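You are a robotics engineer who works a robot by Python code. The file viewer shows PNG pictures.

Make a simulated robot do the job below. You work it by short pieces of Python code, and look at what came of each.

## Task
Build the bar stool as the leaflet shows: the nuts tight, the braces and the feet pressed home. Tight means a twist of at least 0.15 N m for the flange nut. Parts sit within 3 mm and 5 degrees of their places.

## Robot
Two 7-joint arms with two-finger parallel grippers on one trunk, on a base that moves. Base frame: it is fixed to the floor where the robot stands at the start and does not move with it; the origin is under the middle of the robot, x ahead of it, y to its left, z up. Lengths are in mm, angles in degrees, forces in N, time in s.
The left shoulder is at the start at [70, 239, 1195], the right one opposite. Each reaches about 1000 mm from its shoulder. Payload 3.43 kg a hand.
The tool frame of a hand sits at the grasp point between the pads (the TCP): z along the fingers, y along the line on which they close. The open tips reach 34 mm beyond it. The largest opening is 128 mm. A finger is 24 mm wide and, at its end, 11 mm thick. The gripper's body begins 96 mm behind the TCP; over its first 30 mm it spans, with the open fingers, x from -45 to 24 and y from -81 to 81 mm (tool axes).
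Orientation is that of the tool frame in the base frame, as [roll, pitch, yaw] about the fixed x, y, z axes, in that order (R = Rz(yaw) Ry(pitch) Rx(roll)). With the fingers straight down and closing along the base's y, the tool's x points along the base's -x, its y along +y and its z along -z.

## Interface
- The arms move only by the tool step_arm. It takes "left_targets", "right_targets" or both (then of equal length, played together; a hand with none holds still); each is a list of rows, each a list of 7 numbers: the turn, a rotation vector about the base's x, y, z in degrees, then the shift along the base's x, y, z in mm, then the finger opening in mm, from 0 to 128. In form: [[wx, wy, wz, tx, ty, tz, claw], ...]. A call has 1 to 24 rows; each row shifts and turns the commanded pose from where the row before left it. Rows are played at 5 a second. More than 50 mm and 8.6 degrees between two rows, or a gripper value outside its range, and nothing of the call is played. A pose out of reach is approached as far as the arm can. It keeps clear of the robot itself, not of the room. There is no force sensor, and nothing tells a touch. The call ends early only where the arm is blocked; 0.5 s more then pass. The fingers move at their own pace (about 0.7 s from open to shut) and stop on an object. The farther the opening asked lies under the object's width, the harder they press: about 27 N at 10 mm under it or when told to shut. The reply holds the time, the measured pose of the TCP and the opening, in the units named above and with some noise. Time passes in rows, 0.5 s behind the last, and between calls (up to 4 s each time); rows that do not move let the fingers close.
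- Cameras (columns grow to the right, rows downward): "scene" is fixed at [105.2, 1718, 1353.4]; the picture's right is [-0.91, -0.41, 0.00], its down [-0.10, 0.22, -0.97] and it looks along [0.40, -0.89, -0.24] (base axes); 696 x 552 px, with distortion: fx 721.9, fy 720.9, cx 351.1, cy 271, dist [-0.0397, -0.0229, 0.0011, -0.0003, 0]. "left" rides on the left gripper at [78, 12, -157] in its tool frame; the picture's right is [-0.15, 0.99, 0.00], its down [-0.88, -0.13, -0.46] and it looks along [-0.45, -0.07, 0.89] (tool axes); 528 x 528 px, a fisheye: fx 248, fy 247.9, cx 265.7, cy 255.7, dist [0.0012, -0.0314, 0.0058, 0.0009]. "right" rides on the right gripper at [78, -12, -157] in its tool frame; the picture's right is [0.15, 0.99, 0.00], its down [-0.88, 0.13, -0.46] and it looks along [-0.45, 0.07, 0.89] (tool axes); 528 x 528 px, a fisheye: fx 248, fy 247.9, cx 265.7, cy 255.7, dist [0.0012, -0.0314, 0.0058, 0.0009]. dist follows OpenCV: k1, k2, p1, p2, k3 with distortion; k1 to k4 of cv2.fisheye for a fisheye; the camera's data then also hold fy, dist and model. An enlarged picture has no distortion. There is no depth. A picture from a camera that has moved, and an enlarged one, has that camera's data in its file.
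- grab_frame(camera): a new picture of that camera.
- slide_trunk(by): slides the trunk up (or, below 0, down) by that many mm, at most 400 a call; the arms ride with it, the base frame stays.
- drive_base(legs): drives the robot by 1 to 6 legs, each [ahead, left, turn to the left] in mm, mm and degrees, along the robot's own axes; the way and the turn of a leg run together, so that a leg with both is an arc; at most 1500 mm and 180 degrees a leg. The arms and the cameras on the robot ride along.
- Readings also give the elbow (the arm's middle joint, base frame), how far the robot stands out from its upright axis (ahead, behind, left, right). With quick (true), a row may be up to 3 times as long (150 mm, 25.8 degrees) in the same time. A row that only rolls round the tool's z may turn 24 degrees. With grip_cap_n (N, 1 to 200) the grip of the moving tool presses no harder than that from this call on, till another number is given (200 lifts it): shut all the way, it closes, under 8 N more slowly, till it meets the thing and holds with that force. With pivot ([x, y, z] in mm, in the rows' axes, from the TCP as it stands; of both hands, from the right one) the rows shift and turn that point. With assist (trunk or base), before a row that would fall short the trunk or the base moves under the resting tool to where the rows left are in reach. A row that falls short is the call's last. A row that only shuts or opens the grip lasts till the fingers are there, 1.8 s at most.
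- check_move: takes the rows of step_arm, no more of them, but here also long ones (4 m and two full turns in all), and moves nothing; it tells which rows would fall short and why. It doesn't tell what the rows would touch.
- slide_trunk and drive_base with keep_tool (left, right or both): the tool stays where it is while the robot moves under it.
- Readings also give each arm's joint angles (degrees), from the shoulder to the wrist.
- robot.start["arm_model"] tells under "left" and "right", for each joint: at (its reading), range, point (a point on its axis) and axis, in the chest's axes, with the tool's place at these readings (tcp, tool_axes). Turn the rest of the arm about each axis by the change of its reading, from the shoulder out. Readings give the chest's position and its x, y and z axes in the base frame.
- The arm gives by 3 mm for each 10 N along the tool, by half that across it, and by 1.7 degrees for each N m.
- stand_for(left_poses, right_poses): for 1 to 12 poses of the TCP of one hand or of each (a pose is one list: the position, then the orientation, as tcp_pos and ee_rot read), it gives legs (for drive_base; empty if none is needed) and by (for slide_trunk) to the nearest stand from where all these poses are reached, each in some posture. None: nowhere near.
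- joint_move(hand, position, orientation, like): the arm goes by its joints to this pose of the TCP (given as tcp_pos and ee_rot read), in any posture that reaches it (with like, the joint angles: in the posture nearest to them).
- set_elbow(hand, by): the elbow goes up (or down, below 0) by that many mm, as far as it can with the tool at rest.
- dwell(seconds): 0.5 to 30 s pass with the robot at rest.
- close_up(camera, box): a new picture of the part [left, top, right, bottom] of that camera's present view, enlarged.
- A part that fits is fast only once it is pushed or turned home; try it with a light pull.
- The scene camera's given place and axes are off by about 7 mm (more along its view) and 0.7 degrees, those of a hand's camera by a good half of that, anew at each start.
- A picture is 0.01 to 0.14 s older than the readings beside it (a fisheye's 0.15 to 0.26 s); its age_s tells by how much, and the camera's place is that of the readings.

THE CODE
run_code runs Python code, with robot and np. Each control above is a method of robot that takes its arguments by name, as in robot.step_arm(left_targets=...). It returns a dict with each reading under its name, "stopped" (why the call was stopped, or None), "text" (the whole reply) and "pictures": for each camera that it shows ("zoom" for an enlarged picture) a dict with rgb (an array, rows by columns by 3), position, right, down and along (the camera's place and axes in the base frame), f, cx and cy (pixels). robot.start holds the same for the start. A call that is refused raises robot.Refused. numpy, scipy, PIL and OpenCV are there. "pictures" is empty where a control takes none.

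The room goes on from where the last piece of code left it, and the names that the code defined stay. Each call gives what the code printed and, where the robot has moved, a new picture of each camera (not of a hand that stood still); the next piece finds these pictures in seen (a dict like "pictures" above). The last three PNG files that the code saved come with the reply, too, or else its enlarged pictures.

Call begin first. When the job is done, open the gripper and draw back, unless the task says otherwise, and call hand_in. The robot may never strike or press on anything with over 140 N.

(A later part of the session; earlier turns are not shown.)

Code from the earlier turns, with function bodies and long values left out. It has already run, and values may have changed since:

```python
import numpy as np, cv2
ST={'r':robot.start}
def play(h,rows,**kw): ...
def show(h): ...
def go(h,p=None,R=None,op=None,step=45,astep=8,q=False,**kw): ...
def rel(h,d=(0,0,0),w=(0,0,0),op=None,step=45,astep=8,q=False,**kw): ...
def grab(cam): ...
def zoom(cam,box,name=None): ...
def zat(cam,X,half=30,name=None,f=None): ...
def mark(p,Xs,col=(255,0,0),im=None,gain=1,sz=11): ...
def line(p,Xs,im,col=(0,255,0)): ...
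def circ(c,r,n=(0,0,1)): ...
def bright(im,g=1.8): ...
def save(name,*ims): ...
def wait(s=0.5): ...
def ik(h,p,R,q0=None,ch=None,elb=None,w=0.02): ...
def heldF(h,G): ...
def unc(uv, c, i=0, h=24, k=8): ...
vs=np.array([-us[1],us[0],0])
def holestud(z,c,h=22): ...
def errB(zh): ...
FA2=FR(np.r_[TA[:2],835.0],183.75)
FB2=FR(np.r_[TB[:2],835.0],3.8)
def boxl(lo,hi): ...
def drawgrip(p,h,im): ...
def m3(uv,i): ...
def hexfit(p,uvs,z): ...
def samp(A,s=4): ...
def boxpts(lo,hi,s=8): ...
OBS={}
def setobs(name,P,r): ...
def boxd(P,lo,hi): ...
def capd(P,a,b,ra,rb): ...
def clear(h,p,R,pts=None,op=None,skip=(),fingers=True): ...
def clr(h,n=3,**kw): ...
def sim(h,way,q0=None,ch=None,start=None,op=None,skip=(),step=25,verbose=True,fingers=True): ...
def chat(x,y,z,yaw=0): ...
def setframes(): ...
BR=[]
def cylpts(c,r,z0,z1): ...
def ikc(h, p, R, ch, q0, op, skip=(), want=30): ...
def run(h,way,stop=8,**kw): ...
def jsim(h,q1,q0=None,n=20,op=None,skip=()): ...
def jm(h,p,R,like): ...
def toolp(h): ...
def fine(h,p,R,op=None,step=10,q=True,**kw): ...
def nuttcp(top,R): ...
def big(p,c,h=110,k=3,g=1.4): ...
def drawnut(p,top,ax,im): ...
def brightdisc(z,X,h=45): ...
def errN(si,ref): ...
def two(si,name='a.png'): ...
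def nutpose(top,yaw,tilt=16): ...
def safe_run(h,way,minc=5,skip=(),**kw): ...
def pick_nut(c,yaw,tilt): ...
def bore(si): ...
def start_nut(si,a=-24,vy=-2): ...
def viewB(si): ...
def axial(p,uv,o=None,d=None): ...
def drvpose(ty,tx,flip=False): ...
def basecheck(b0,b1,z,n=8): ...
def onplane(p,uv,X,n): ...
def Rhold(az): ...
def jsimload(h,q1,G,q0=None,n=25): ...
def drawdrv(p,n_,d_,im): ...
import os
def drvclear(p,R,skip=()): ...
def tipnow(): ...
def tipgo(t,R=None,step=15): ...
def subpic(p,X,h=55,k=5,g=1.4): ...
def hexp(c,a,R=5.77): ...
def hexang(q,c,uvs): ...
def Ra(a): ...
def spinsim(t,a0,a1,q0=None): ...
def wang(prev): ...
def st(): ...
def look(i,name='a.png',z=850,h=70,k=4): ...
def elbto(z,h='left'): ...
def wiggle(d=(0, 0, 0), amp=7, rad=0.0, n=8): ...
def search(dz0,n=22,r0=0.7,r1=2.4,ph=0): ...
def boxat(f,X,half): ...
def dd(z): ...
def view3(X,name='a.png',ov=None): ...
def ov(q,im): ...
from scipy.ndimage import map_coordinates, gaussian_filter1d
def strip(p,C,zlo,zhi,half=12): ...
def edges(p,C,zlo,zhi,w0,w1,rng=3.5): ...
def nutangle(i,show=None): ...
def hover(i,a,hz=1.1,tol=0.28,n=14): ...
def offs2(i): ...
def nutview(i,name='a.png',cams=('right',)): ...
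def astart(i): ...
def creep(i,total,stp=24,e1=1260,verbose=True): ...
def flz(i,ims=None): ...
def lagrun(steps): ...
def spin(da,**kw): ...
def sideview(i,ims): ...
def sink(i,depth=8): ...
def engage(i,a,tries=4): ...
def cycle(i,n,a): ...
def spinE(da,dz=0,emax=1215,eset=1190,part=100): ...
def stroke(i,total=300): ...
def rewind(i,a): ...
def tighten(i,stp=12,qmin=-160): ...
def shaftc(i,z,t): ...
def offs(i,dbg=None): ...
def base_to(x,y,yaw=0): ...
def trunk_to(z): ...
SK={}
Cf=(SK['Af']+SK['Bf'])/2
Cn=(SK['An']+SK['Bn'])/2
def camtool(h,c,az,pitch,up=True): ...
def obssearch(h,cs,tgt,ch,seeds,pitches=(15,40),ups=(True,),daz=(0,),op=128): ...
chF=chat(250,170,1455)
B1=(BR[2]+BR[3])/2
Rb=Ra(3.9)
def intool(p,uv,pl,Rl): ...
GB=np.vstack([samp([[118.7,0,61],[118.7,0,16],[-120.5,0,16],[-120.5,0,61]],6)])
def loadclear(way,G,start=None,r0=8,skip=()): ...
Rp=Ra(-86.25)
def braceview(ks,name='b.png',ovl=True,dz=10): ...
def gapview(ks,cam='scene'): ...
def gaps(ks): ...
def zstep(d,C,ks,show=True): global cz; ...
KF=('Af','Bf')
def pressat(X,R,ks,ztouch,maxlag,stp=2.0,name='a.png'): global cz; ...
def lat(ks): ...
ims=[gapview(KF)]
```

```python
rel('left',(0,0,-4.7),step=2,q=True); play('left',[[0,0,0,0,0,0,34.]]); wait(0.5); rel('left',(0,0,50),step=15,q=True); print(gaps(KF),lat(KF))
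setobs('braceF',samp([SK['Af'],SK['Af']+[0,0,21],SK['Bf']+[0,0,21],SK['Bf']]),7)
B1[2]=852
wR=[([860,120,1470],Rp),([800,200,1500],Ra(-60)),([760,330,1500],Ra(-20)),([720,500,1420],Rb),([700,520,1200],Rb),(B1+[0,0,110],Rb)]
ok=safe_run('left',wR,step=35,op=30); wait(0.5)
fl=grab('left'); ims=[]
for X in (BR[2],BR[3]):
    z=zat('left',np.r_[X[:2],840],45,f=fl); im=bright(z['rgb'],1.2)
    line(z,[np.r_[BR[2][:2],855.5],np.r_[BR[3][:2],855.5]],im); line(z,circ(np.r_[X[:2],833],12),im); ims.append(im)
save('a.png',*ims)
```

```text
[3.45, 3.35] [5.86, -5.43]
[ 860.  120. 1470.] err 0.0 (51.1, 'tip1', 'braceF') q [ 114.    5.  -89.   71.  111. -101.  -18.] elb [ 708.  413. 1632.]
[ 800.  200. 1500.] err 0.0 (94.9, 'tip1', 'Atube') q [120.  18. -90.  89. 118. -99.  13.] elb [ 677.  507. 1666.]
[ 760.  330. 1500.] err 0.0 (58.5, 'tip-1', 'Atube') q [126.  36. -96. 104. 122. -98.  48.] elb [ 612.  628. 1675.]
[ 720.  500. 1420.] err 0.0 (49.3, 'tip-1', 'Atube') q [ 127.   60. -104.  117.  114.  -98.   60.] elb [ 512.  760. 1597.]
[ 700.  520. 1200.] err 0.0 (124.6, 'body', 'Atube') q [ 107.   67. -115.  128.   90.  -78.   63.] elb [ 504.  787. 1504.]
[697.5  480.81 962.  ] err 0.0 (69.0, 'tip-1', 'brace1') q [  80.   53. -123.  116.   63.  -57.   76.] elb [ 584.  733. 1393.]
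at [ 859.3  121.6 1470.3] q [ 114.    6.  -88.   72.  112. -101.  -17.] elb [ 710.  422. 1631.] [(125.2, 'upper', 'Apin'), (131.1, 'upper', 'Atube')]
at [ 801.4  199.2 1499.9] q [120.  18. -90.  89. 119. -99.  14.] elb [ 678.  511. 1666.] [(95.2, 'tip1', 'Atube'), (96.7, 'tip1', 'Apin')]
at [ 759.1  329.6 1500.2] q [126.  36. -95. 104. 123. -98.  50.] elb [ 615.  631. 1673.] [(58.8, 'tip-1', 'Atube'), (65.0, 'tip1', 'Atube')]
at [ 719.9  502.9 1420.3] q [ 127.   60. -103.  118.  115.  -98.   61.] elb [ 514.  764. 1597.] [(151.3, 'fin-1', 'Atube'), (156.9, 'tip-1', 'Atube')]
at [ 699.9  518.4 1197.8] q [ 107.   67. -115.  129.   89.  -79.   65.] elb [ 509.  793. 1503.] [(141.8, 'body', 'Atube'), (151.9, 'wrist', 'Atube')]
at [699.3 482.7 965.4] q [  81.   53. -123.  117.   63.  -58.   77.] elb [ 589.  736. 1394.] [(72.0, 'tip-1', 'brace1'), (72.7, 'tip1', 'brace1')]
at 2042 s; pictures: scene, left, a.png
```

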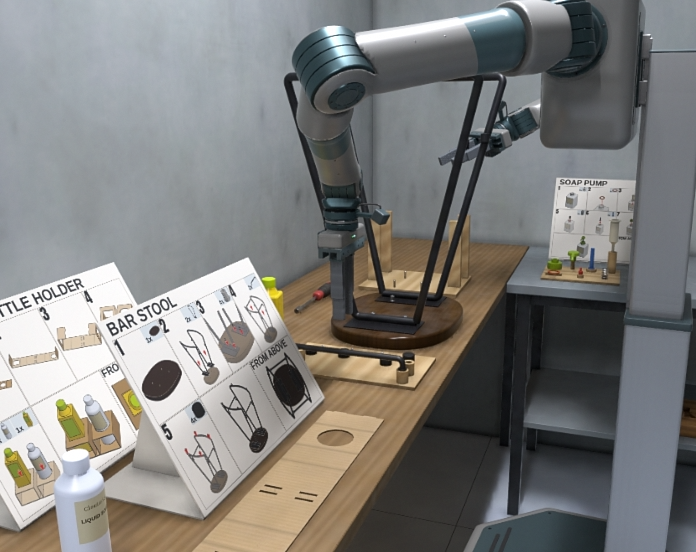

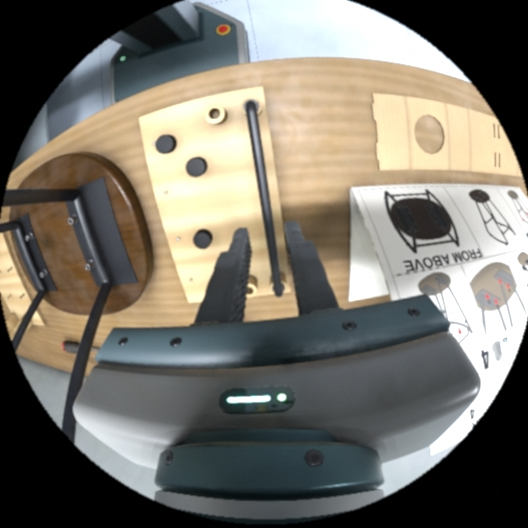

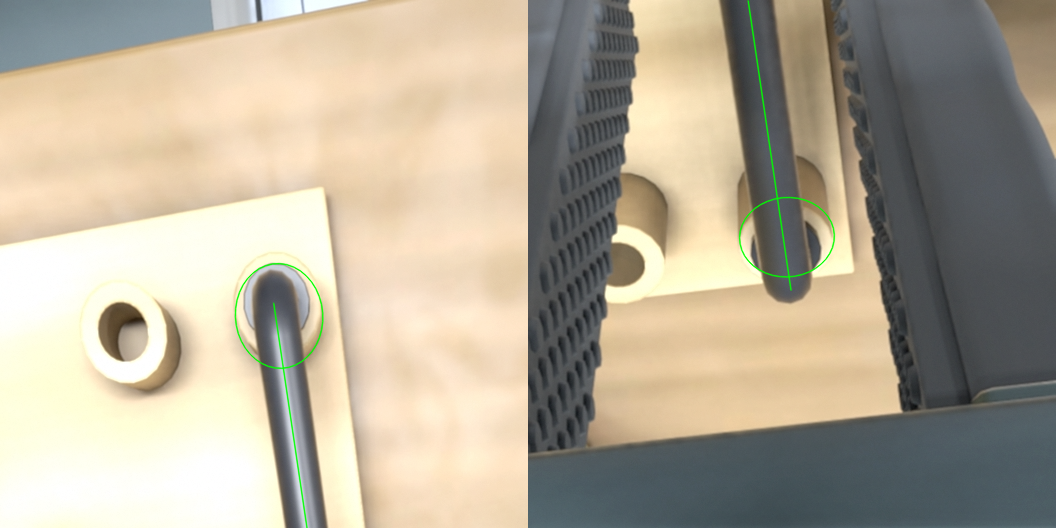

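```python
go('left',B1+[0,0,55],Rb,op=28,step=20,q=True); wait(0.5); e=fine('left',B1+[0,-0.3,19.5],Rb,step=8,q=False)
if np.hypot(*e[:2])>1.2: rel('left',(-e[0],-e[1],0),q=True); wait(0.5)
play('left',[[0,0,0,0,0,0,16.]]); play('left',[[0,0,0,0,0,0,0.]]); wait(0.8); show('left')
rel('left',(0,0,12),step=3,q=True); rel('left',(0,0,40),step=6); wait(0.5); z2=zoom('scene',[280,280,440,380])
pl,Rl=toolp('left'); im=bright(z2['rgb'],1.4)
for s in (118.7,-120.5): line(z2,circ(pl+Rl@[s,0,61],3.2),im,(255,0,0))
save('a.png',im)
```

```text
fine err [-0.38  0.41 -0.48] [0.37 0.39 0.07]
left [697.6 481.6 871.4] [-179.9   -0.2 -176.1] op 11.1 q [  70.5   48.2 -123.4  105.6   57.9  -50.1   77. ] elb [ 595.9  713.7 1336.8] t 2048.0
left [696.9 481.6 920.1] [-179.9   -0.3 -176. ] op 11.1 q [  76.4   51.3 -123.7  112.4   60.8  -54.2   77.1] elb [ 593.   727.5 1364.4] t 2051.4
at 2052 s; pictures: scene, left, a.png
```

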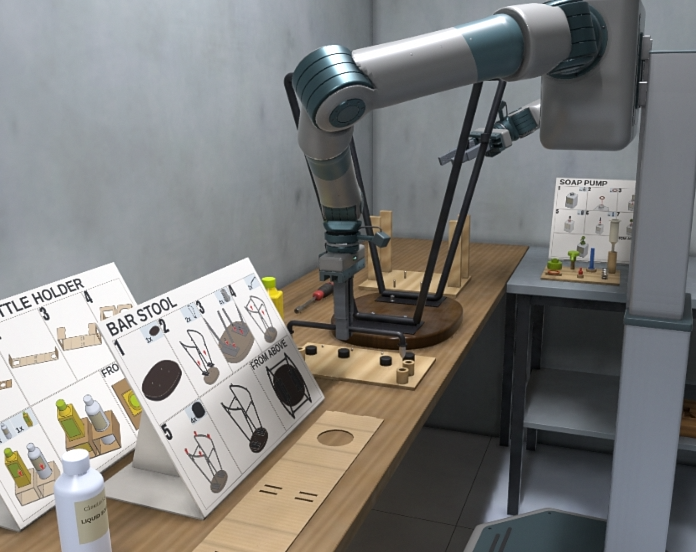

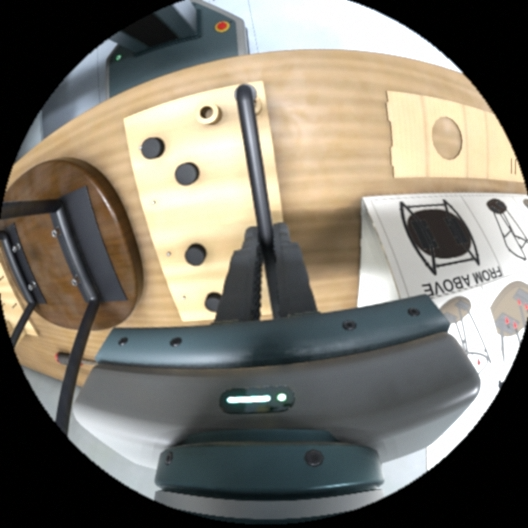

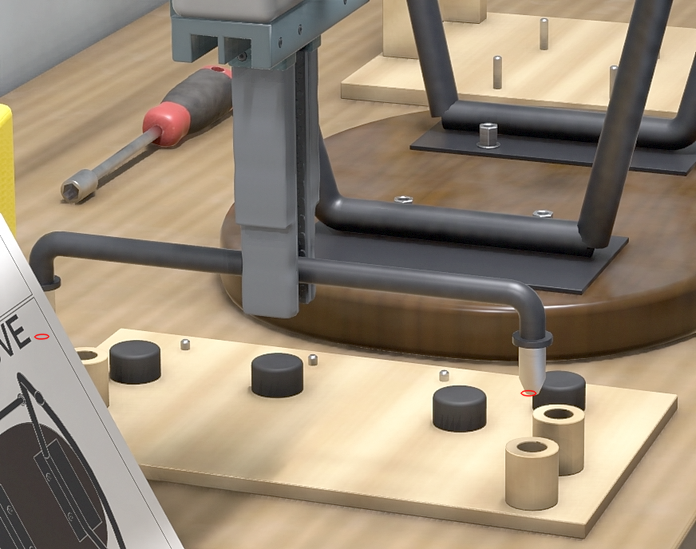

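```python
OBS.pop('brace1',None)
ok=run('left',[([700,490,1000],Rb),([700,520,1200],Rb)],step=30)
basecheck((243,170),(-106,170),1453,5); base_to(-106,170)
wN=[([370,480,1400],Ra(-20)),([400,200,1500],Ra(-70)),([450,90,1500],Rp),(Cn+[25,0,230],Rp),(Cn+[22,1,160],Rp),(Cn+[16,1,95],Rp)]
sim('left',wN); loadclear(wN,GB)
```

```text
at [ 702.3  492.2 1000.2] q [  86.   56. -123.  120.   67.  -60.   75.] elb [ 574.  751. 1414.] [(103.5, 'tip1', 'leaflet'), (104.9, 'fin1', 'leaflet')]
at [ 697.   517.8 1198.6] q [ 107.   67. -114.  130.   89.  -79.   65.] elb [ 506.  794. 1501.] [(141.4, 'body', 'Atube'), (151.9, 'wrist', 'Atube')]
[243. 170.] [(141.1, 'body', 'Atube'), (124.7, 'tip-1', 'Btube')]
[156. 170.] [(150.5, 'body', 'Atube'), (94.0, 'tip-1', 'Btube')]
[ 68. 170.] [(171.4, 'body', 'Atube'), (124.1, 'tip-1', 'Btube')]
[-19. 170.] [(202.5, 'body', 'Atube'), (177.3, 'tip1', 'Btube')]
[-106.  170.] [(242.6, 'body', 'Atube'), (193.4, 'wrist', 'sidestuff')]
base [-102.1, 171.7, -0.2] [-98.4, 170.4, 1457.5]
[ 370.  480. 1400.] err 0.0 (212.8, 'body', 'Atube') q [ 123.   59. -102.  120.  113.  -96.   41.] elb [ 181.  757. 1590.]
[ 400.  200. 1500.] err 0.0 (94.9, 'tip1', 'Atube') q [122.  20. -89.  98. 122. -97.  11.] elb [ 319.  523. 1678.]
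[ 450.   90. 1500.] err 0.0 (111.2, 'tip1', 'Atube') q [ 119.    4.  -88.   77.  117. -100.  -10.] elb [ 344.  403. 1665.]
[ 570.7   96.5 1493.3] err 0.0 (142.0, 'tip-1', 'Btube') q [ 115.   -5.  -92.   46.  111. -104.  -33.] elb [ 352.  337. 1636.]
[ 567.7   97.5 1423.3] err 0.0 (132.3, 'tip-1', 'Btube') q [110.  -1. -94.  57. 109. -98. -27.] elb [ 370.  366. 1604.]
[ 561.7   97.5 1358.3] err 0.0 (112.0, 'bump', 'Btube') q [106.   1. -96.  64. 107. -92. -23.] elb [ 381.  383. 1573.]
  load [ 370.  480. 1400.] (165.7, 'Atube')
  load [ 400.  200. 1500.] (15.9, 'Atube')
  load [ 450.   90. 1500.] (61.9, 'Btube')
  load [ 570.7   96.5 1493.3] (29.8, 'Btube')
  load [ 567.7   97.5 1423.3] (32.1, 'Btube')
  load [ 561.7   97.5 1358.3] (14.4, 'Btube')
at 2058 s; pictures: scene, right, left
```

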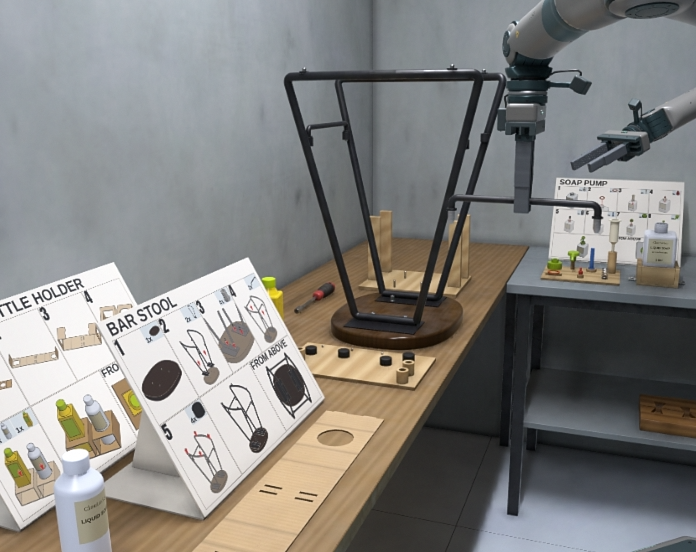

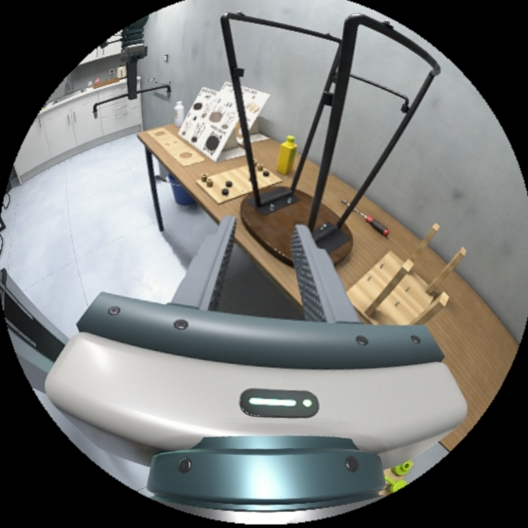

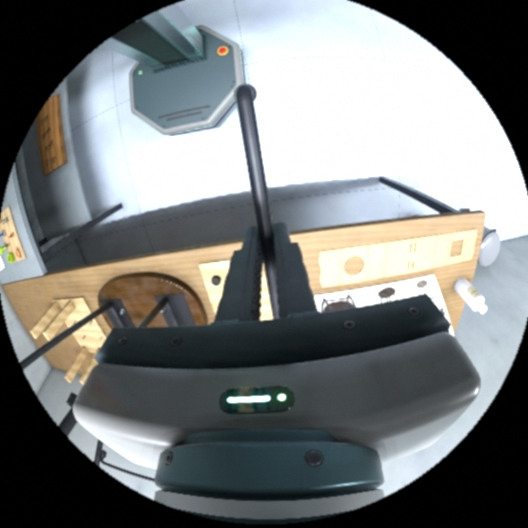

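```python
wN=[([360,480,1420],Ra(-45)),([380,330,1510],Rp),([440,100,1510],Rp),(Cn+[15,0,235],Rp),(Cn+[20,1,160],Rp),(Cn+[16,1,95],Rp)]
loadclear(wN,GB); ok=safe_run('left',wN,step=30); wait(0.5); KN=('An','Bn'); V=braceview(KN,dz=18)
```

```text
load [ 360.  480. 1420.] (141.9, 'Atube')
  load [ 380.  330. 1510.] (77.7, 'Atube')
  load [ 440.  100. 1510.] (72.3, 'Atube')
  load [ 560.7   96.5 1498.3] (34.6, 'Atube')
  load [ 565.7   97.5 1423.3] (30.3, 'Btube')
  load [ 561.7   97.5 1358.3] (14.4, 'Btube')
[ 360.  480. 1420.] err 0.0 (223.2, 'bump', 'Atube') q [124.  59. -99. 120. 115. -98.  17.] elb [ 177.  758. 1594.]
[ 380.  330. 1510.] err 0.0 (144.7, 'tip1', 'Atube') q [ 124.   37.  -89.  108.  123. -101.  -12.] elb [ 267.  638. 1663.]
[ 440.  100. 1510.] err 0.0 (104.7, 'tip1', 'Atube') q [122.   5. -91.  79. 121. -98. -10.] elb [ 333.  415. 1684.]
[ 560.7   96.5 1498.3] err 0.0 (142.0, 'tip1', 'Atube') q [ 117.   -4.  -95.   49.  115. -103.  -32.] elb [ 348.  345. 1648.]
[ 565.7   97.5 1423.3] err 0.0 (131.9, 'tip-1', 'Btube') q [112.  -1. -97.  58. 112. -96. -28.] elb [ 366.  367. 1613.]
[ 561.7   97.5 1358.3] err 0.0 (112.0, 'bump', 'Btube') q [108.   1. -99.  64. 109. -90. -24.] elb [ 378.  381. 1583.]
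at [ 360.   480.1 1420.5] q [124.  59. -99. 120. 116. -99.  17.] elb [ 178.  760. 1592.] [(245.7, 'bump', 'Atube'), (249.8, 'fin-1', 'Atube')]
at [ 378.5  329.  1511.1] q [ 125.   37.  -89.  108.  124. -101.  -11.] elb [ 263.  641. 1664.] [(145.8, 'tip1', 'Atube'), (153.6, 'tip-1', 'Atube')]
at [ 440.6  101.5 1509.2] q [122.   6. -90.  80. 120. -98.  -9.] elb [ 334.  418. 1683.] [(149.7, 'tip1', 'Atube'), (154.1, 'tip-1', 'Atube')]
at [ 559.9   95.5 1497.7] q [ 117.   -4.  -94.   50.  114. -103.  -31.] elb [ 349.  350. 1649.] [(146.2, 'tip-1', 'Btube'), (149.2, 'tip1', 'Btube')]
at [ 565.9   97.8 1423. ] q [112.  -0. -95.  59. 111. -97. -27.] elb [ 366.  373. 1610.] [(132.1, 'tip-1', 'Atube'), (132.3, 'tip-1', 'Btube')]
at [ 561.4   97.6 1358.3] q [108.   2. -99.  66. 110. -90. -23.] elb [ 378.  388. 1586.] [(112.2, 'bump', 'Btube'), (112.5, 'tip-1', 'Asock')]
at 2070 s; pictures: scene, left, b.png
```

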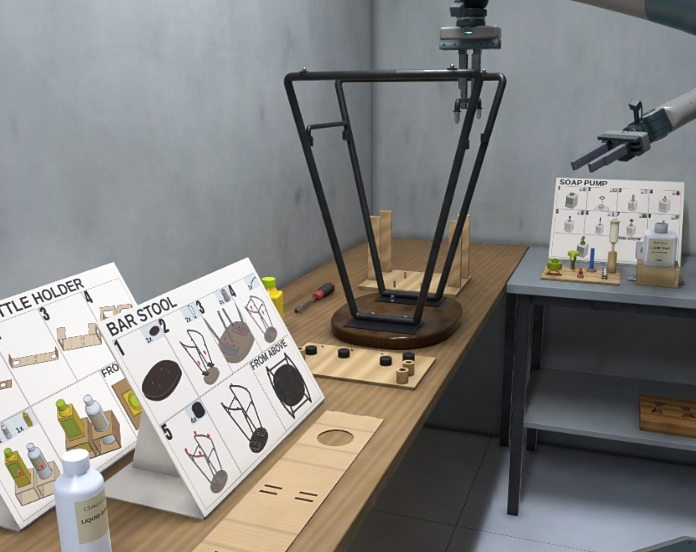

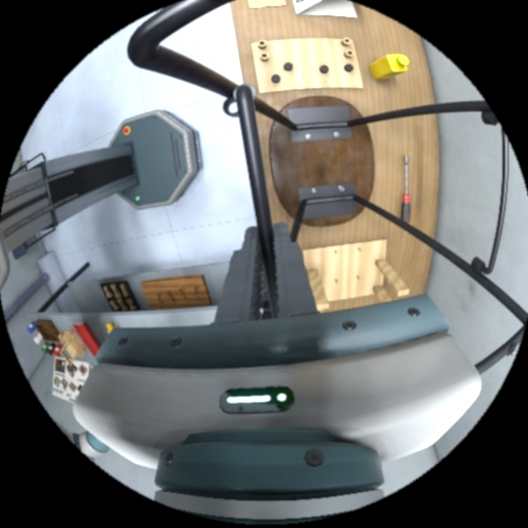

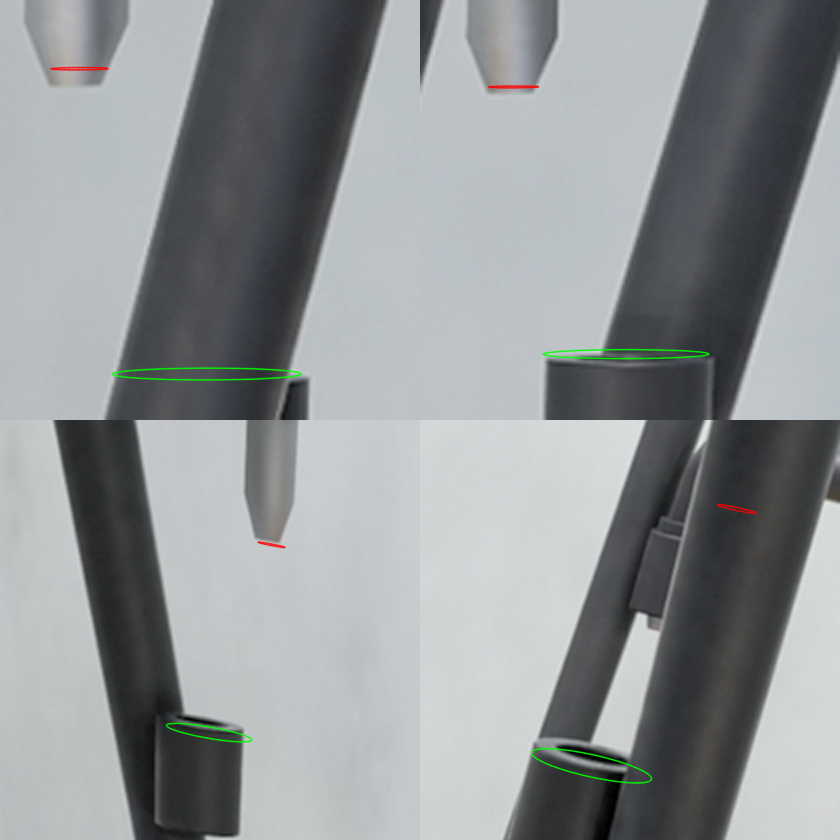

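```python
go('left',Cn+[5,1.5,76],Rp,step=10,q=True); wait(0.5); fine('left',Cn+[-0.8,1.5,68],Rp,step=5,q=False); V=braceview(KN,dz=5); print(clr('left'))
z=zat('left',SK['An'],33); save('a.png',mark(z,[SK['An']],gain=1.5))
```

```text
fine err [-0.03  0.17  1.65] [ 0.01  0.1  -0.01]
[(92.7, 'cam', 'Atube'), (93.2, 'cam', 'Apin'), (100.5, 'tip-1', 'Asock')]
at 2073 s; pictures: scene, left, b.png, a.png
```

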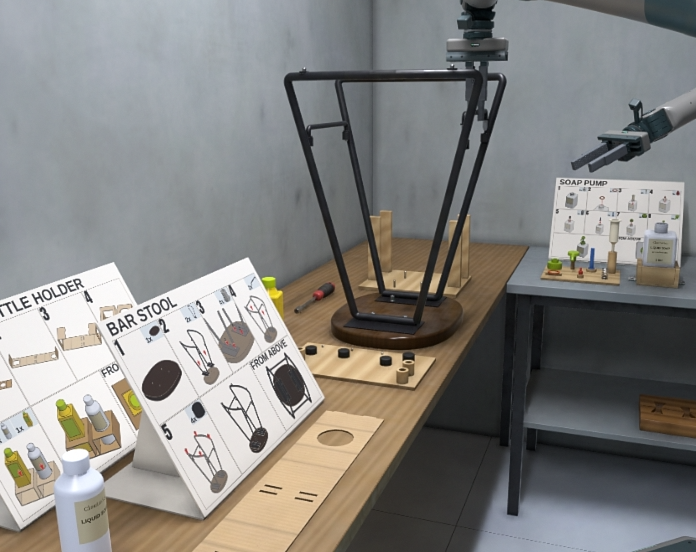

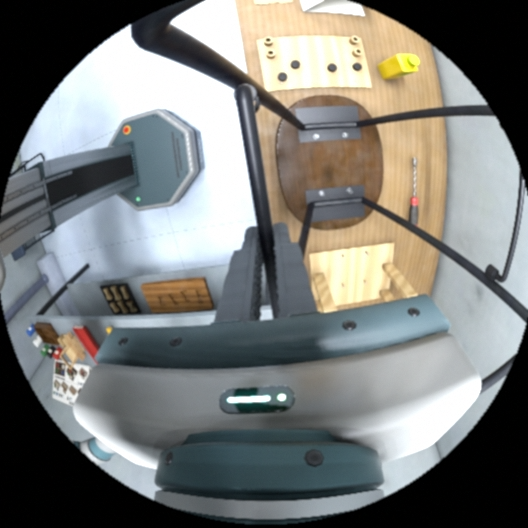

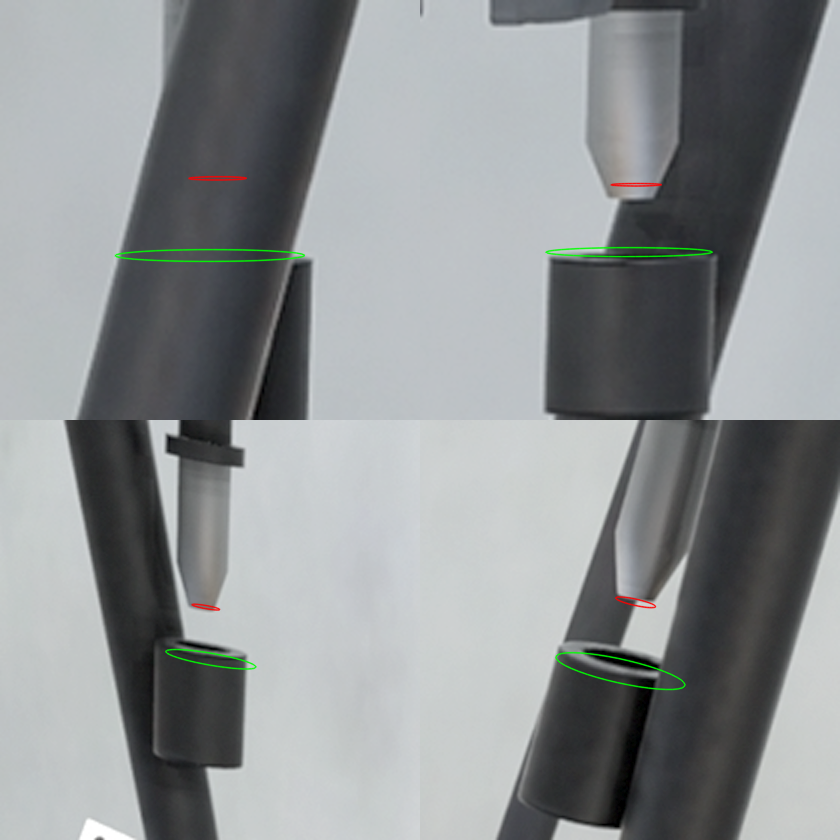

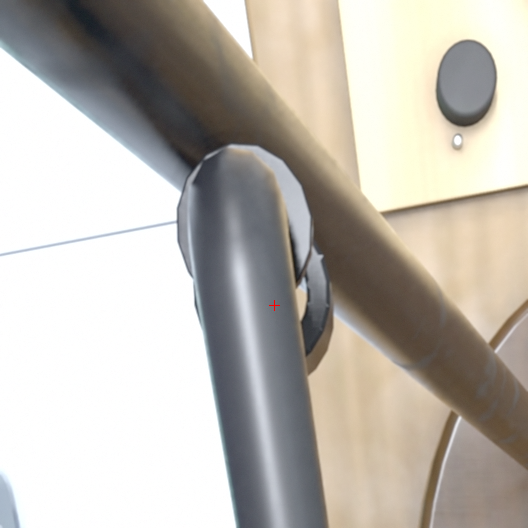

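```python
cz=toolp('left')[0][2]; rel('left',(0,0,-19),step=3,q=True); cz-=19; wait(0.5); p_=toolp('left')[0]; print(p_-Cn,p_[2]-cz); braceview(KN,'a.png',ovl=False,dz=3)
if p_[2]-cz<2.2:
    rel('left',(0,0,-13),step=2,q=True); cz-=13; wait(0.5); p_=toolp('left')[0]; print(p_-Cn,p_[2]-cz); braceview(KN,'b.png',ovl=False,dz=-3)
```

```text
[-1.19  1.95 49.46] -1.188947946060125
[-0.65 -0.38 37.57] -0.07461827639690455
at 2078 s; pictures: scene, left, a.png, b.png
```

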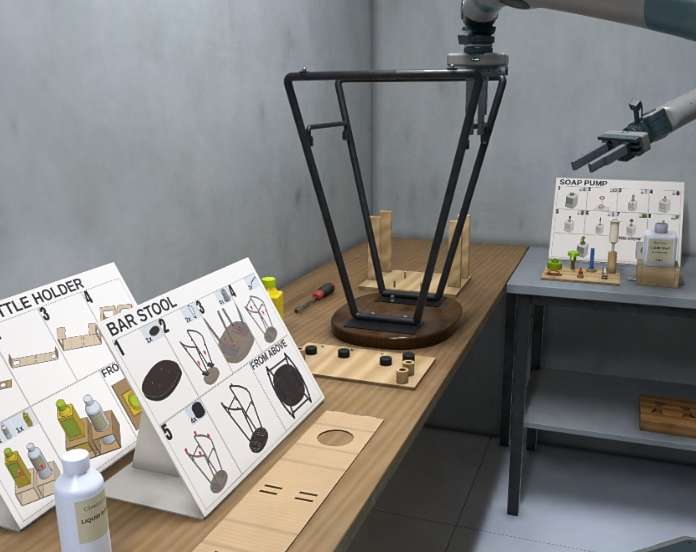

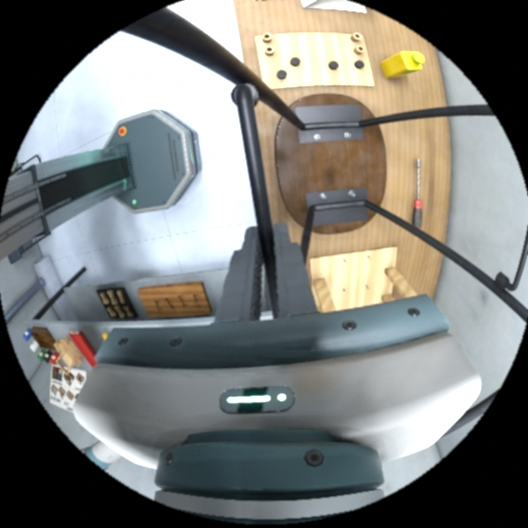

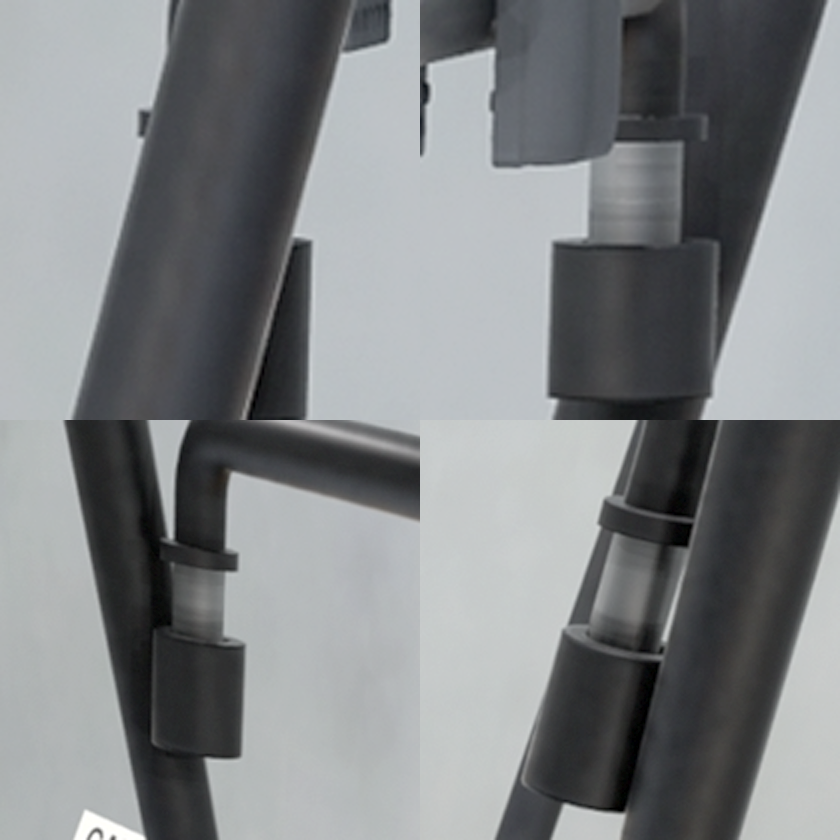

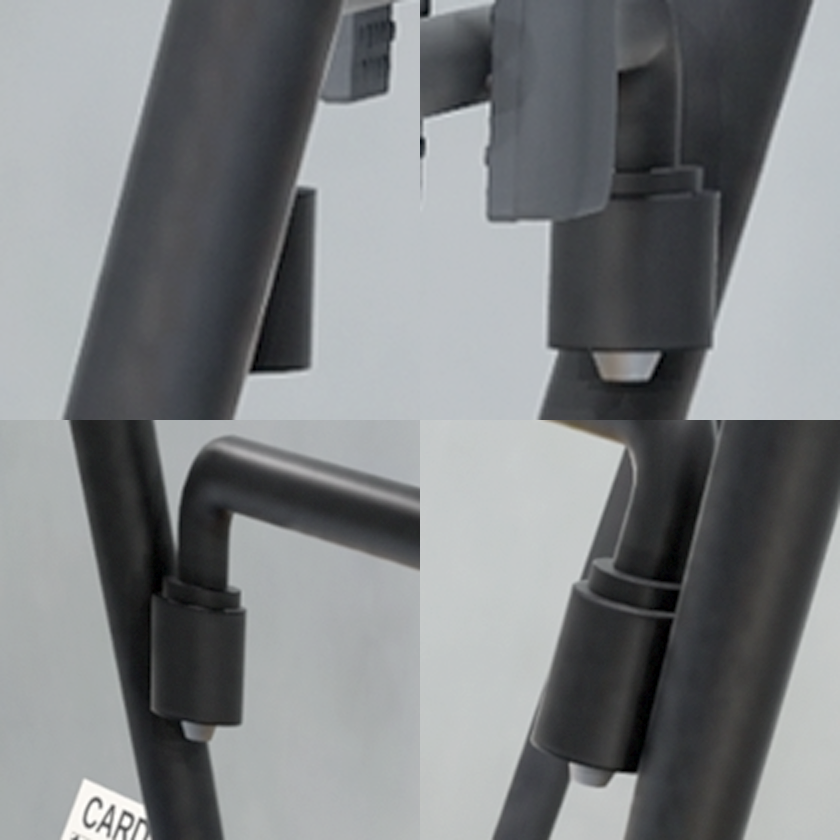

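```python
rel('left',(0,0,-1),q=True); play('left',[[0,0,0,0,0,0,30.]]); wait(0.5); rel('left',(0,0,42),step=10,q=True); play('left',[[0,0,0,0,0,0,0.]]); wait(0.5)
braceview(KN,'a.png',ovl=False,dz=-3)
pressat(SK['An']-vs*24+[-0.6,0,0],Rp,KF,1325.5,13,name='c.png')
rel('left',(0,0,8),q=True)
pressat(SK['Bn']+vs*24+[-0.6,0,0],Rp,KF,1325.5,12,name='c.png')
braceview(KN,'b.png',ovl=False,dz=-3); os.remove('c.png')
```

```text
[(22.7, 'tip-1', 'Asock'), (22.7, 'tip1', 'Asock'), (23.1, 'tip-1', 'Atube')]
[ 1.56 -0.15  2.26] lag 0.4 [3.4, 3.35] 0.1
[1.6  0.8  0.06] lag 0.2 [3.45, 3.35] 0.1
[ 1.6   0.84 -0.  ] lag 2.1 [3.45, 3.35] 0.1
[1.33 0.6  0.73] lag 4.9 [3.4, 3.35] 0.1
[1.1  0.27 0.37] lag 6.5 [3.45, 3.35] 0.1
[1.14 0.24 0.29] lag 8.4 [3.4, 3.35] 0.1
[1.35 0.62 0.48] lag 10.6 [3.4, 3.35] 0.1
[1.33 0.64 0.44] lag 12.6 [3.45, 3.35] 0.1
[0.74 0.65 0.3 ] lag 14.5 [3.45, 3.35] 0.1
after [3.4, 3.35]
[(24.3, 'tip-1', 'Bsock'), (24.3, 'tip1', 'Bsock'), (24.4, 'bump', 'Btube')]
[1.41 0.66 3.52] lag 0.6 [3.45, 3.35] 0.1
[0.79 0.48 1.21] lag 0.3 [3.45, 3.35] 0.1
[0.4  2.09 0.48] lag 1.5 [3.4, 3.35] 0.1
[0.33 2.04 0.43] lag 3.5 [3.45, 3.35] 0.1
[0.88 1.56 0.24] lag 5.3 [3.45, 3.35] 0.1
[0.87 1.58 0.2 ] lag 7.3 [3.45, 3.35] 0.1
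[0.53 1.66 0.48] lag 9.5 [3.45, 3.35] 0.1
[0.52 1.67 0.45] lag 11.5 [3.45, 3.35] 0.1
[0.6  1.68 0.24] lag 13.3 [3.4, 3.35] 0.1
after [3.4, 3.4]
at 2117 s; pictures: scene, left, a.png, b.png
```

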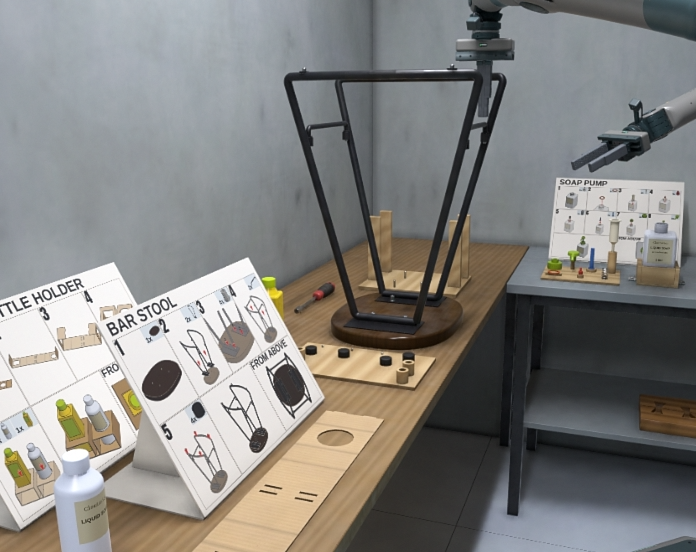

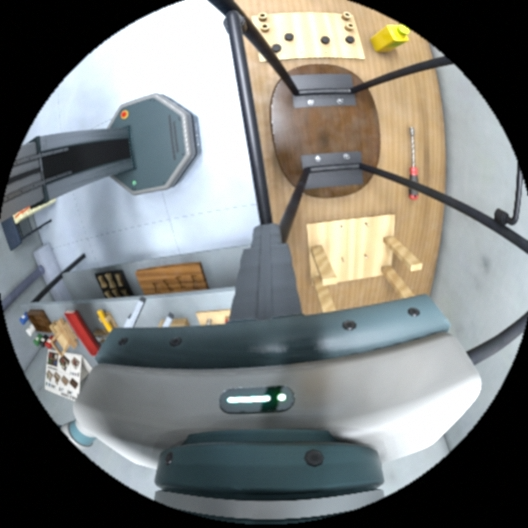

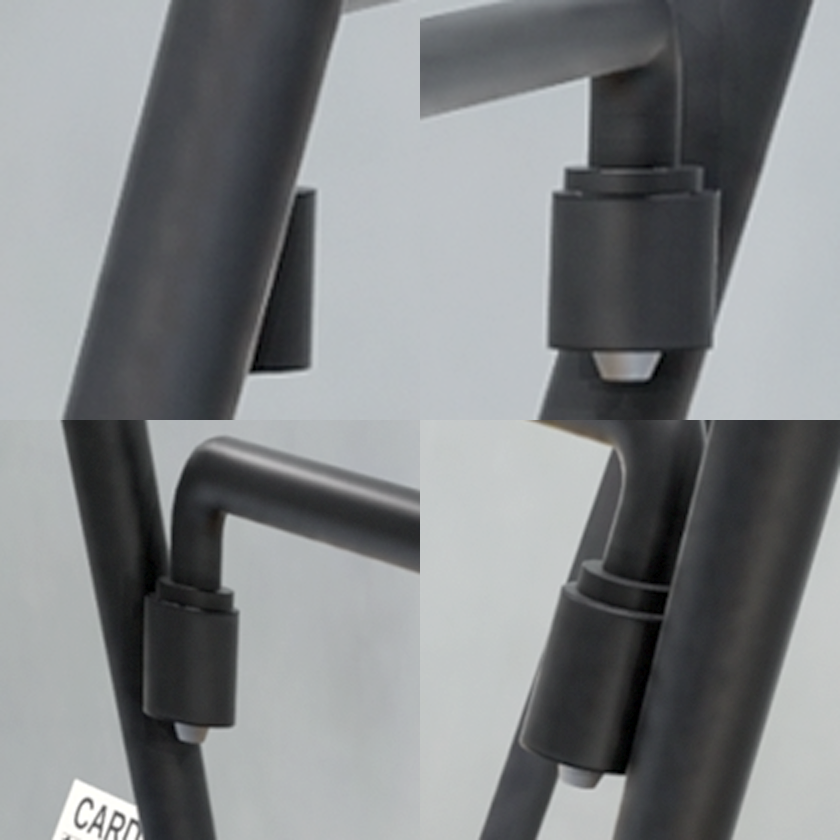

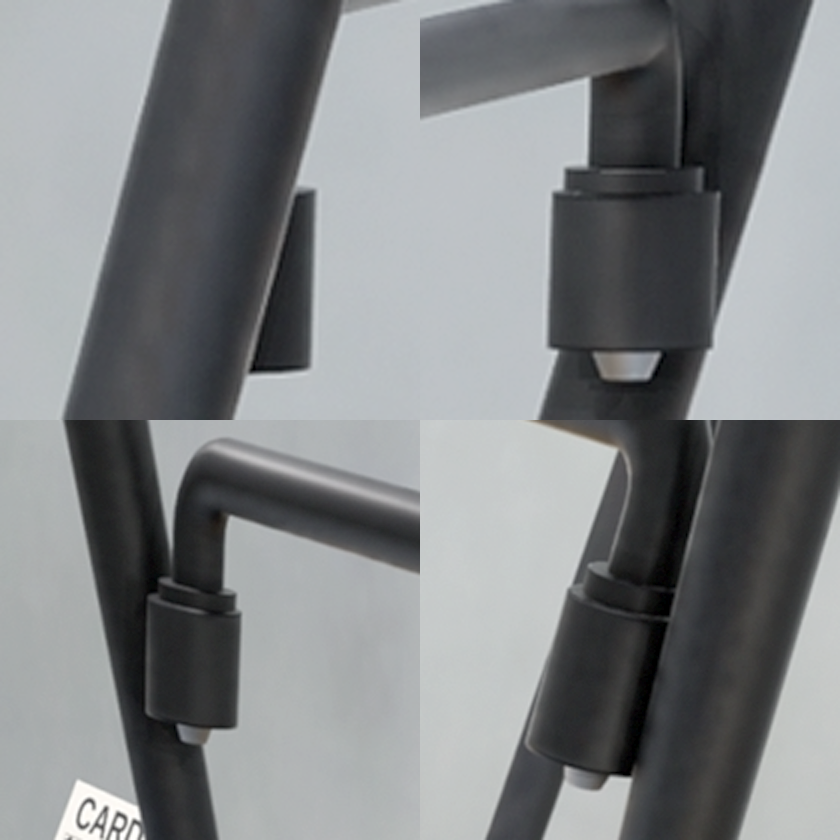

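```python
rel('left',(0,0,8),q=True); go('left',Cn+[-0.5,0.9,78],Rp,op=30,step=25,q=True); wait(0.5); e=fine('left',Cn+[-0.6,0.9,39],Rp,step=8,q=False)
play('left',[[0,0,0,0,0,0,16.]]); play('left',[[0,0,0,0,0,0,0.]]); wait(0.8); cz=toolp('left')[0][2]; ims=[gapview(KN,'right')]; tot=0
for d in (1,1,0.7,0.7,0.6):
    zstep(d,Cn,KF); tot+=d
ims.append(gapview(KN,'right')); ims.append(gapview(KN)); save('a.png',*ims)
```

```text
fine err [-0.22  0.71  0.02] [ 0.18 -0.08 -0.07]
cmd 39.9 z 38.98 lag -1.0 [3.45, 3.35] 11.3
cmd 40.9 z 38.75 lag -2.2 [3.4, 3.35] 11.3
cmd 41.6 z 38.80 lag -2.8 [3.45, 3.35] 11.3
cmd 42.3 z 38.80 lag -3.5 [3.45, 3.35] 11.3
cmd 42.9 z 38.80 lag -4.1 [3.45, 3.35] 11.3
at 2128 s; pictures: scene, left, a.png
```

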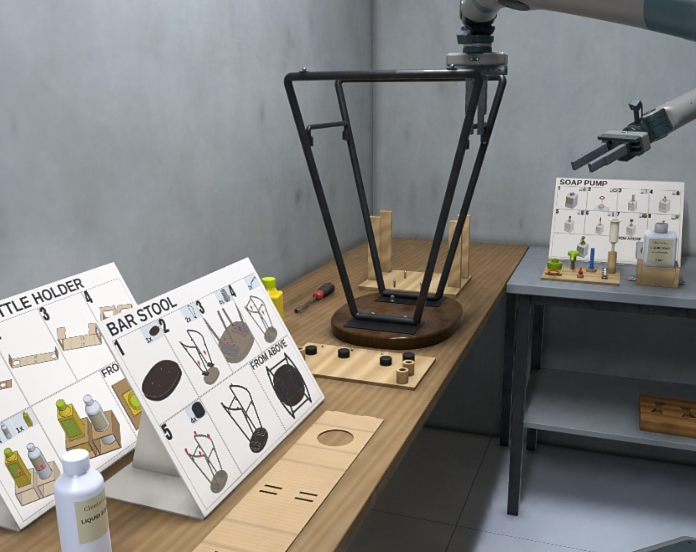

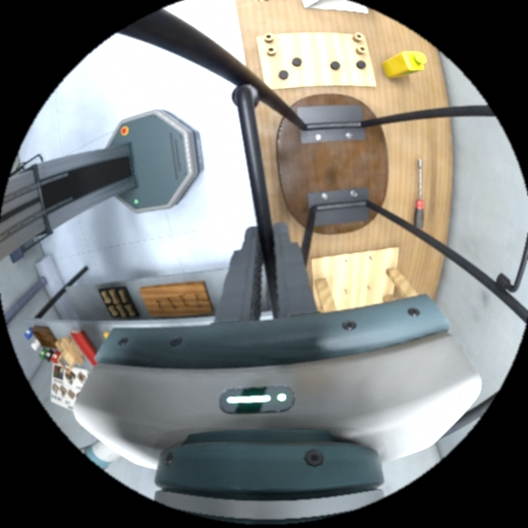

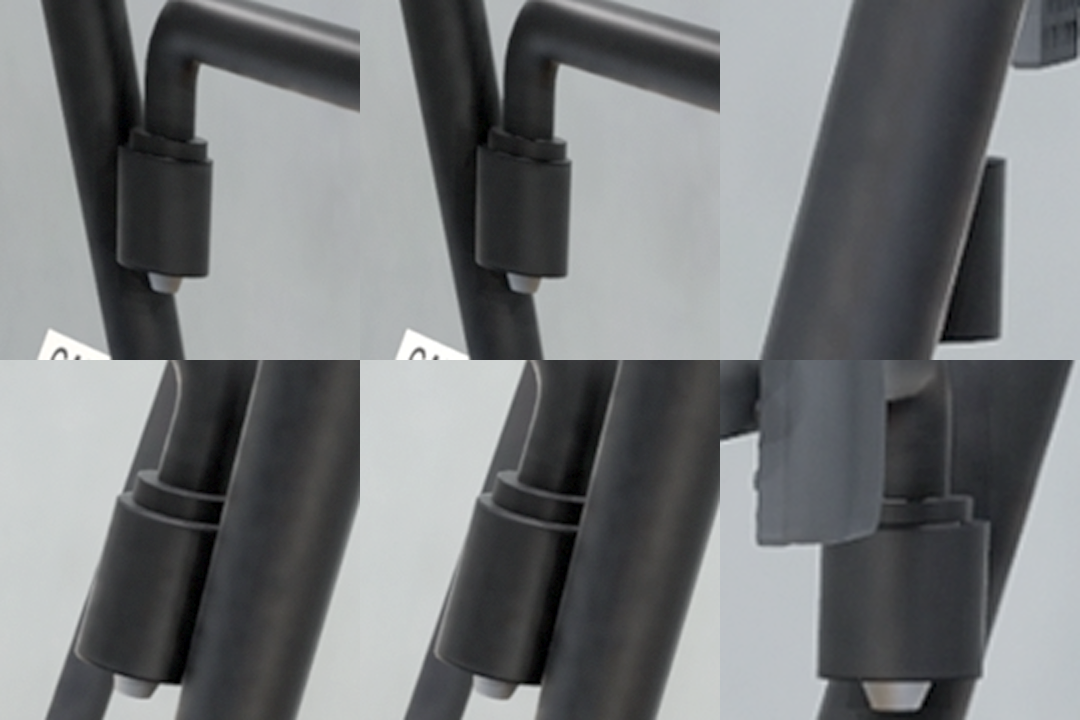

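```python
rel('left',(0,0,-4),step=2,q=True); play('left',[[0,0,0,0,0,0,34.]]); wait(0.5); rel('left',(0,0,50),step=15,q=True)
setobs('braceN',samp([SK['An'],SK['An']+[0,0,21],SK['Bn']+[0,0,21],SK['Bn']]),7)
PN={}
for nm,F in (('A',FA2),('B',FB2)):
    for s in (-1,1):
        X=np.array(F([s*161.4,-94.3,580])).ravel(); PN[nm+('n' if X[0]<720 else 'f')]=X
ok=safe_run('left',[(Cn+[0,0,225],Rp),([530,190,1500],Rp)],step=30); wait(0.5)
ims=[]; PV={}
for cam,k,half,h,kk in (('left','An',33,200,1),('right','An',33,100,2),('scene','An',44,50,4),('scene','Af',44,50,4)):
    z=zat(cam,PN[k],half); q=subpic(z,PN[k]-[0,0,3],h,kk); PV[cam,k]=q; ims.append(mark(q,[PN[k]]))
save('a.png',*ims)
```

```text
[ 545.7   96.5 1488.3] err 0.0 (55.7, 'tip-1', 'braceN') q [ 116.   -1.  -93.   56.  114. -101.  -27.] elb [ 352.  363. 1647.]
[ 530.  190. 1500.] err 0.0 (71.3, 'tip-1', 'Atube') q [ 118.   12.  -93.   71.  115. -101.  -25.] elb [ 345.  462. 1657.]
at [ 543.3   97.5 1486.1] q [ 116.   -1.  -93.   58.  115. -101.  -26.] elb [ 351.  370. 1648.] [(137.7, 'tip-1', 'Atube'), (139.9, 'tip-1', 'Btube')]
at [ 530.4  189.9 1501.8] q [ 119.   12.  -94.   71.  116. -101.  -25.] elb [ 343.  464. 1662.] [(72.9, 'tip-1', 'Atube'), (79.8, 'tip1', 'Apin')]
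at 2136 s; pictures: scene, left, a.png
```

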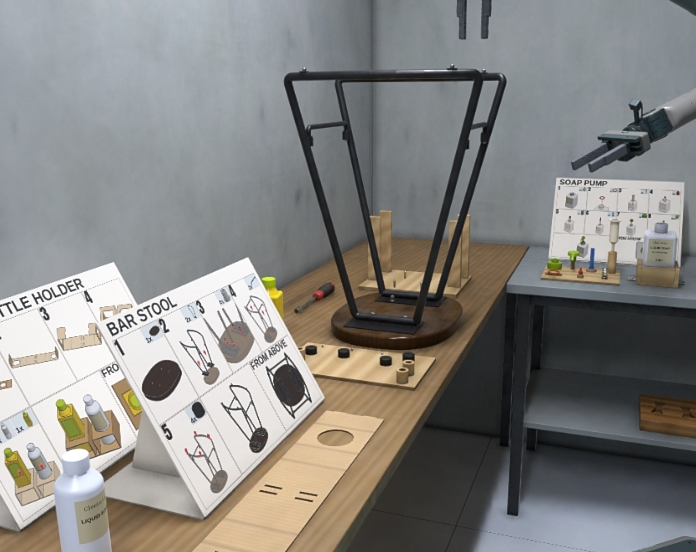

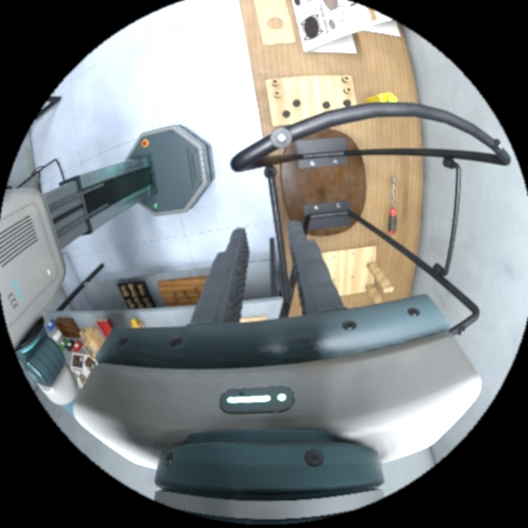

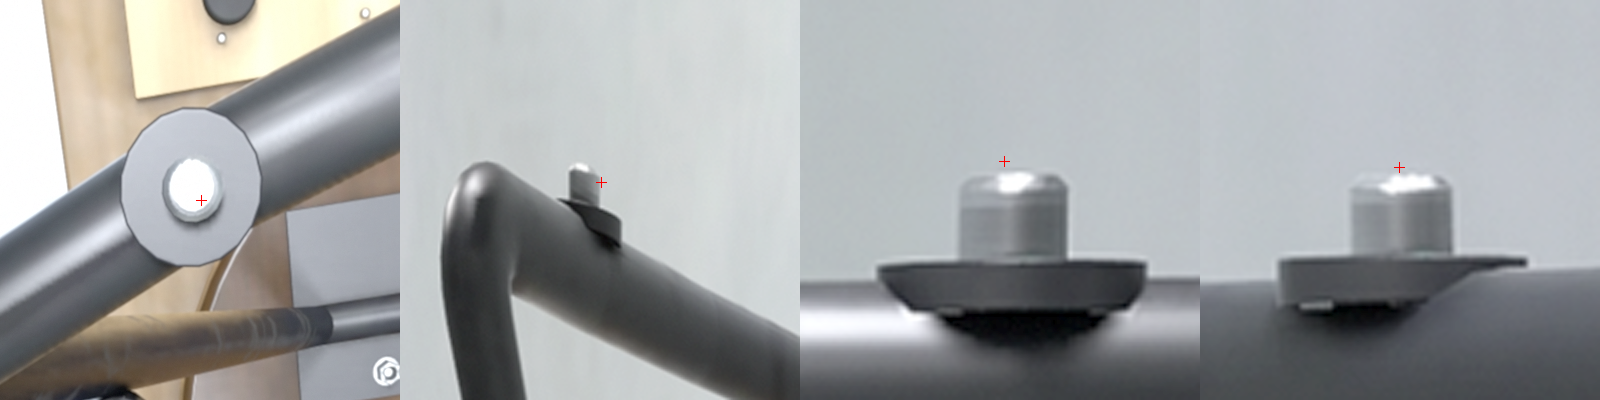

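```python
for k in PN: PN[k][2]=1414.3
qr=ST['r']['right_joint angles']
o=obssearch('right',[(580,-310,1410)],(885,60,1415),chF,[qr],pitches=(-5,5,15),op=48)
ql=ST['r']['left_joint angles']
for k,b in (('Af',(250,170)),('Bf',(250,20)),('Bf',(250,-30)),('An',(-80,170)),('Bn',(-60,0))):
    ch=chat(b[0],b[1],1455)
    for dz in (31,70):
        q,e,pts=ik('left',PN[k]+[0,0,dz],Rp,ql,ch,elb=1630); print(k,b,dz,round(e,1),np.round(q),clear('left',PN[k]+[0,0,dz],Rp,pts,26,fingers=False)[0])
```

```text
(580, -310, 1410) True -5 0 lim 13 (51.5, 'tip-1', 'Btube') [ 118.  108. -134.  129.   10.   29. -118.] [ 230. -484. 1381.]
(580, -310, 1410) True 5 0 lim 15 (80.8, 'tip-1', 'Btube') [ 102.  107. -121.  129.   -1.   27. -108.] [ 223. -487. 1416.]
(580, -310, 1410) True 15 0 lim 15 (113.5, 'tip-1', 'Btube') [  88.  108. -108.  129.  -14.   27.  -95.] [ 217. -488. 1447.]
Af (250, 170) 31 0.0 [116.  25. -97.  85. 113. -97. -27.] (122.3, 'body', 'Apin')
Af (250, 170) 70 0.0 [ 116.   24.  -90.   81.  112. -103.  -27.] (161.3, 'body', 'Apin')
Bf (250, 20) 31 0.0 [114.  -0. -96.  61. 114. -96. -25.] (54.4, 'upper', 'Atube')
Bf (250, 20) 70 0.0 [ 114.   -2.  -89.   56.  110. -104.  -26.] (54.5, 'upper', 'Atube')
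Bf (250, -30) 31 0.0 [114.   7. -96.  68. 114. -97. -25.] (57.6, 'upper', 'Atube')
Bf (250, -30) 70 0.0 [ 114.    5.  -88.   63.  110. -104.  -25.] (58.4, 'upper', 'Atube')
An (-80, 170) 31 0.0 [116.  22. -97.  82. 113. -97. -26.] (122.3, 'body', 'Apin')
An (-80, 170) 70 0.0 [ 115.   21.  -90.   78.  111. -104.  -27.] (161.3, 'body', 'Apin')
Bn (-60, 0) 31 0.0 [114.   1. -95.  64. 114. -97. -22.] (122.3, 'body', 'Bpin')
Bn (-60, 0) 70 0.0 [ 114.   -1.  -87.   59.  110. -104.  -23.] (161.3, 'body', 'Bpin')
at 2136 s; pictures: none, as the robot has not moved
```

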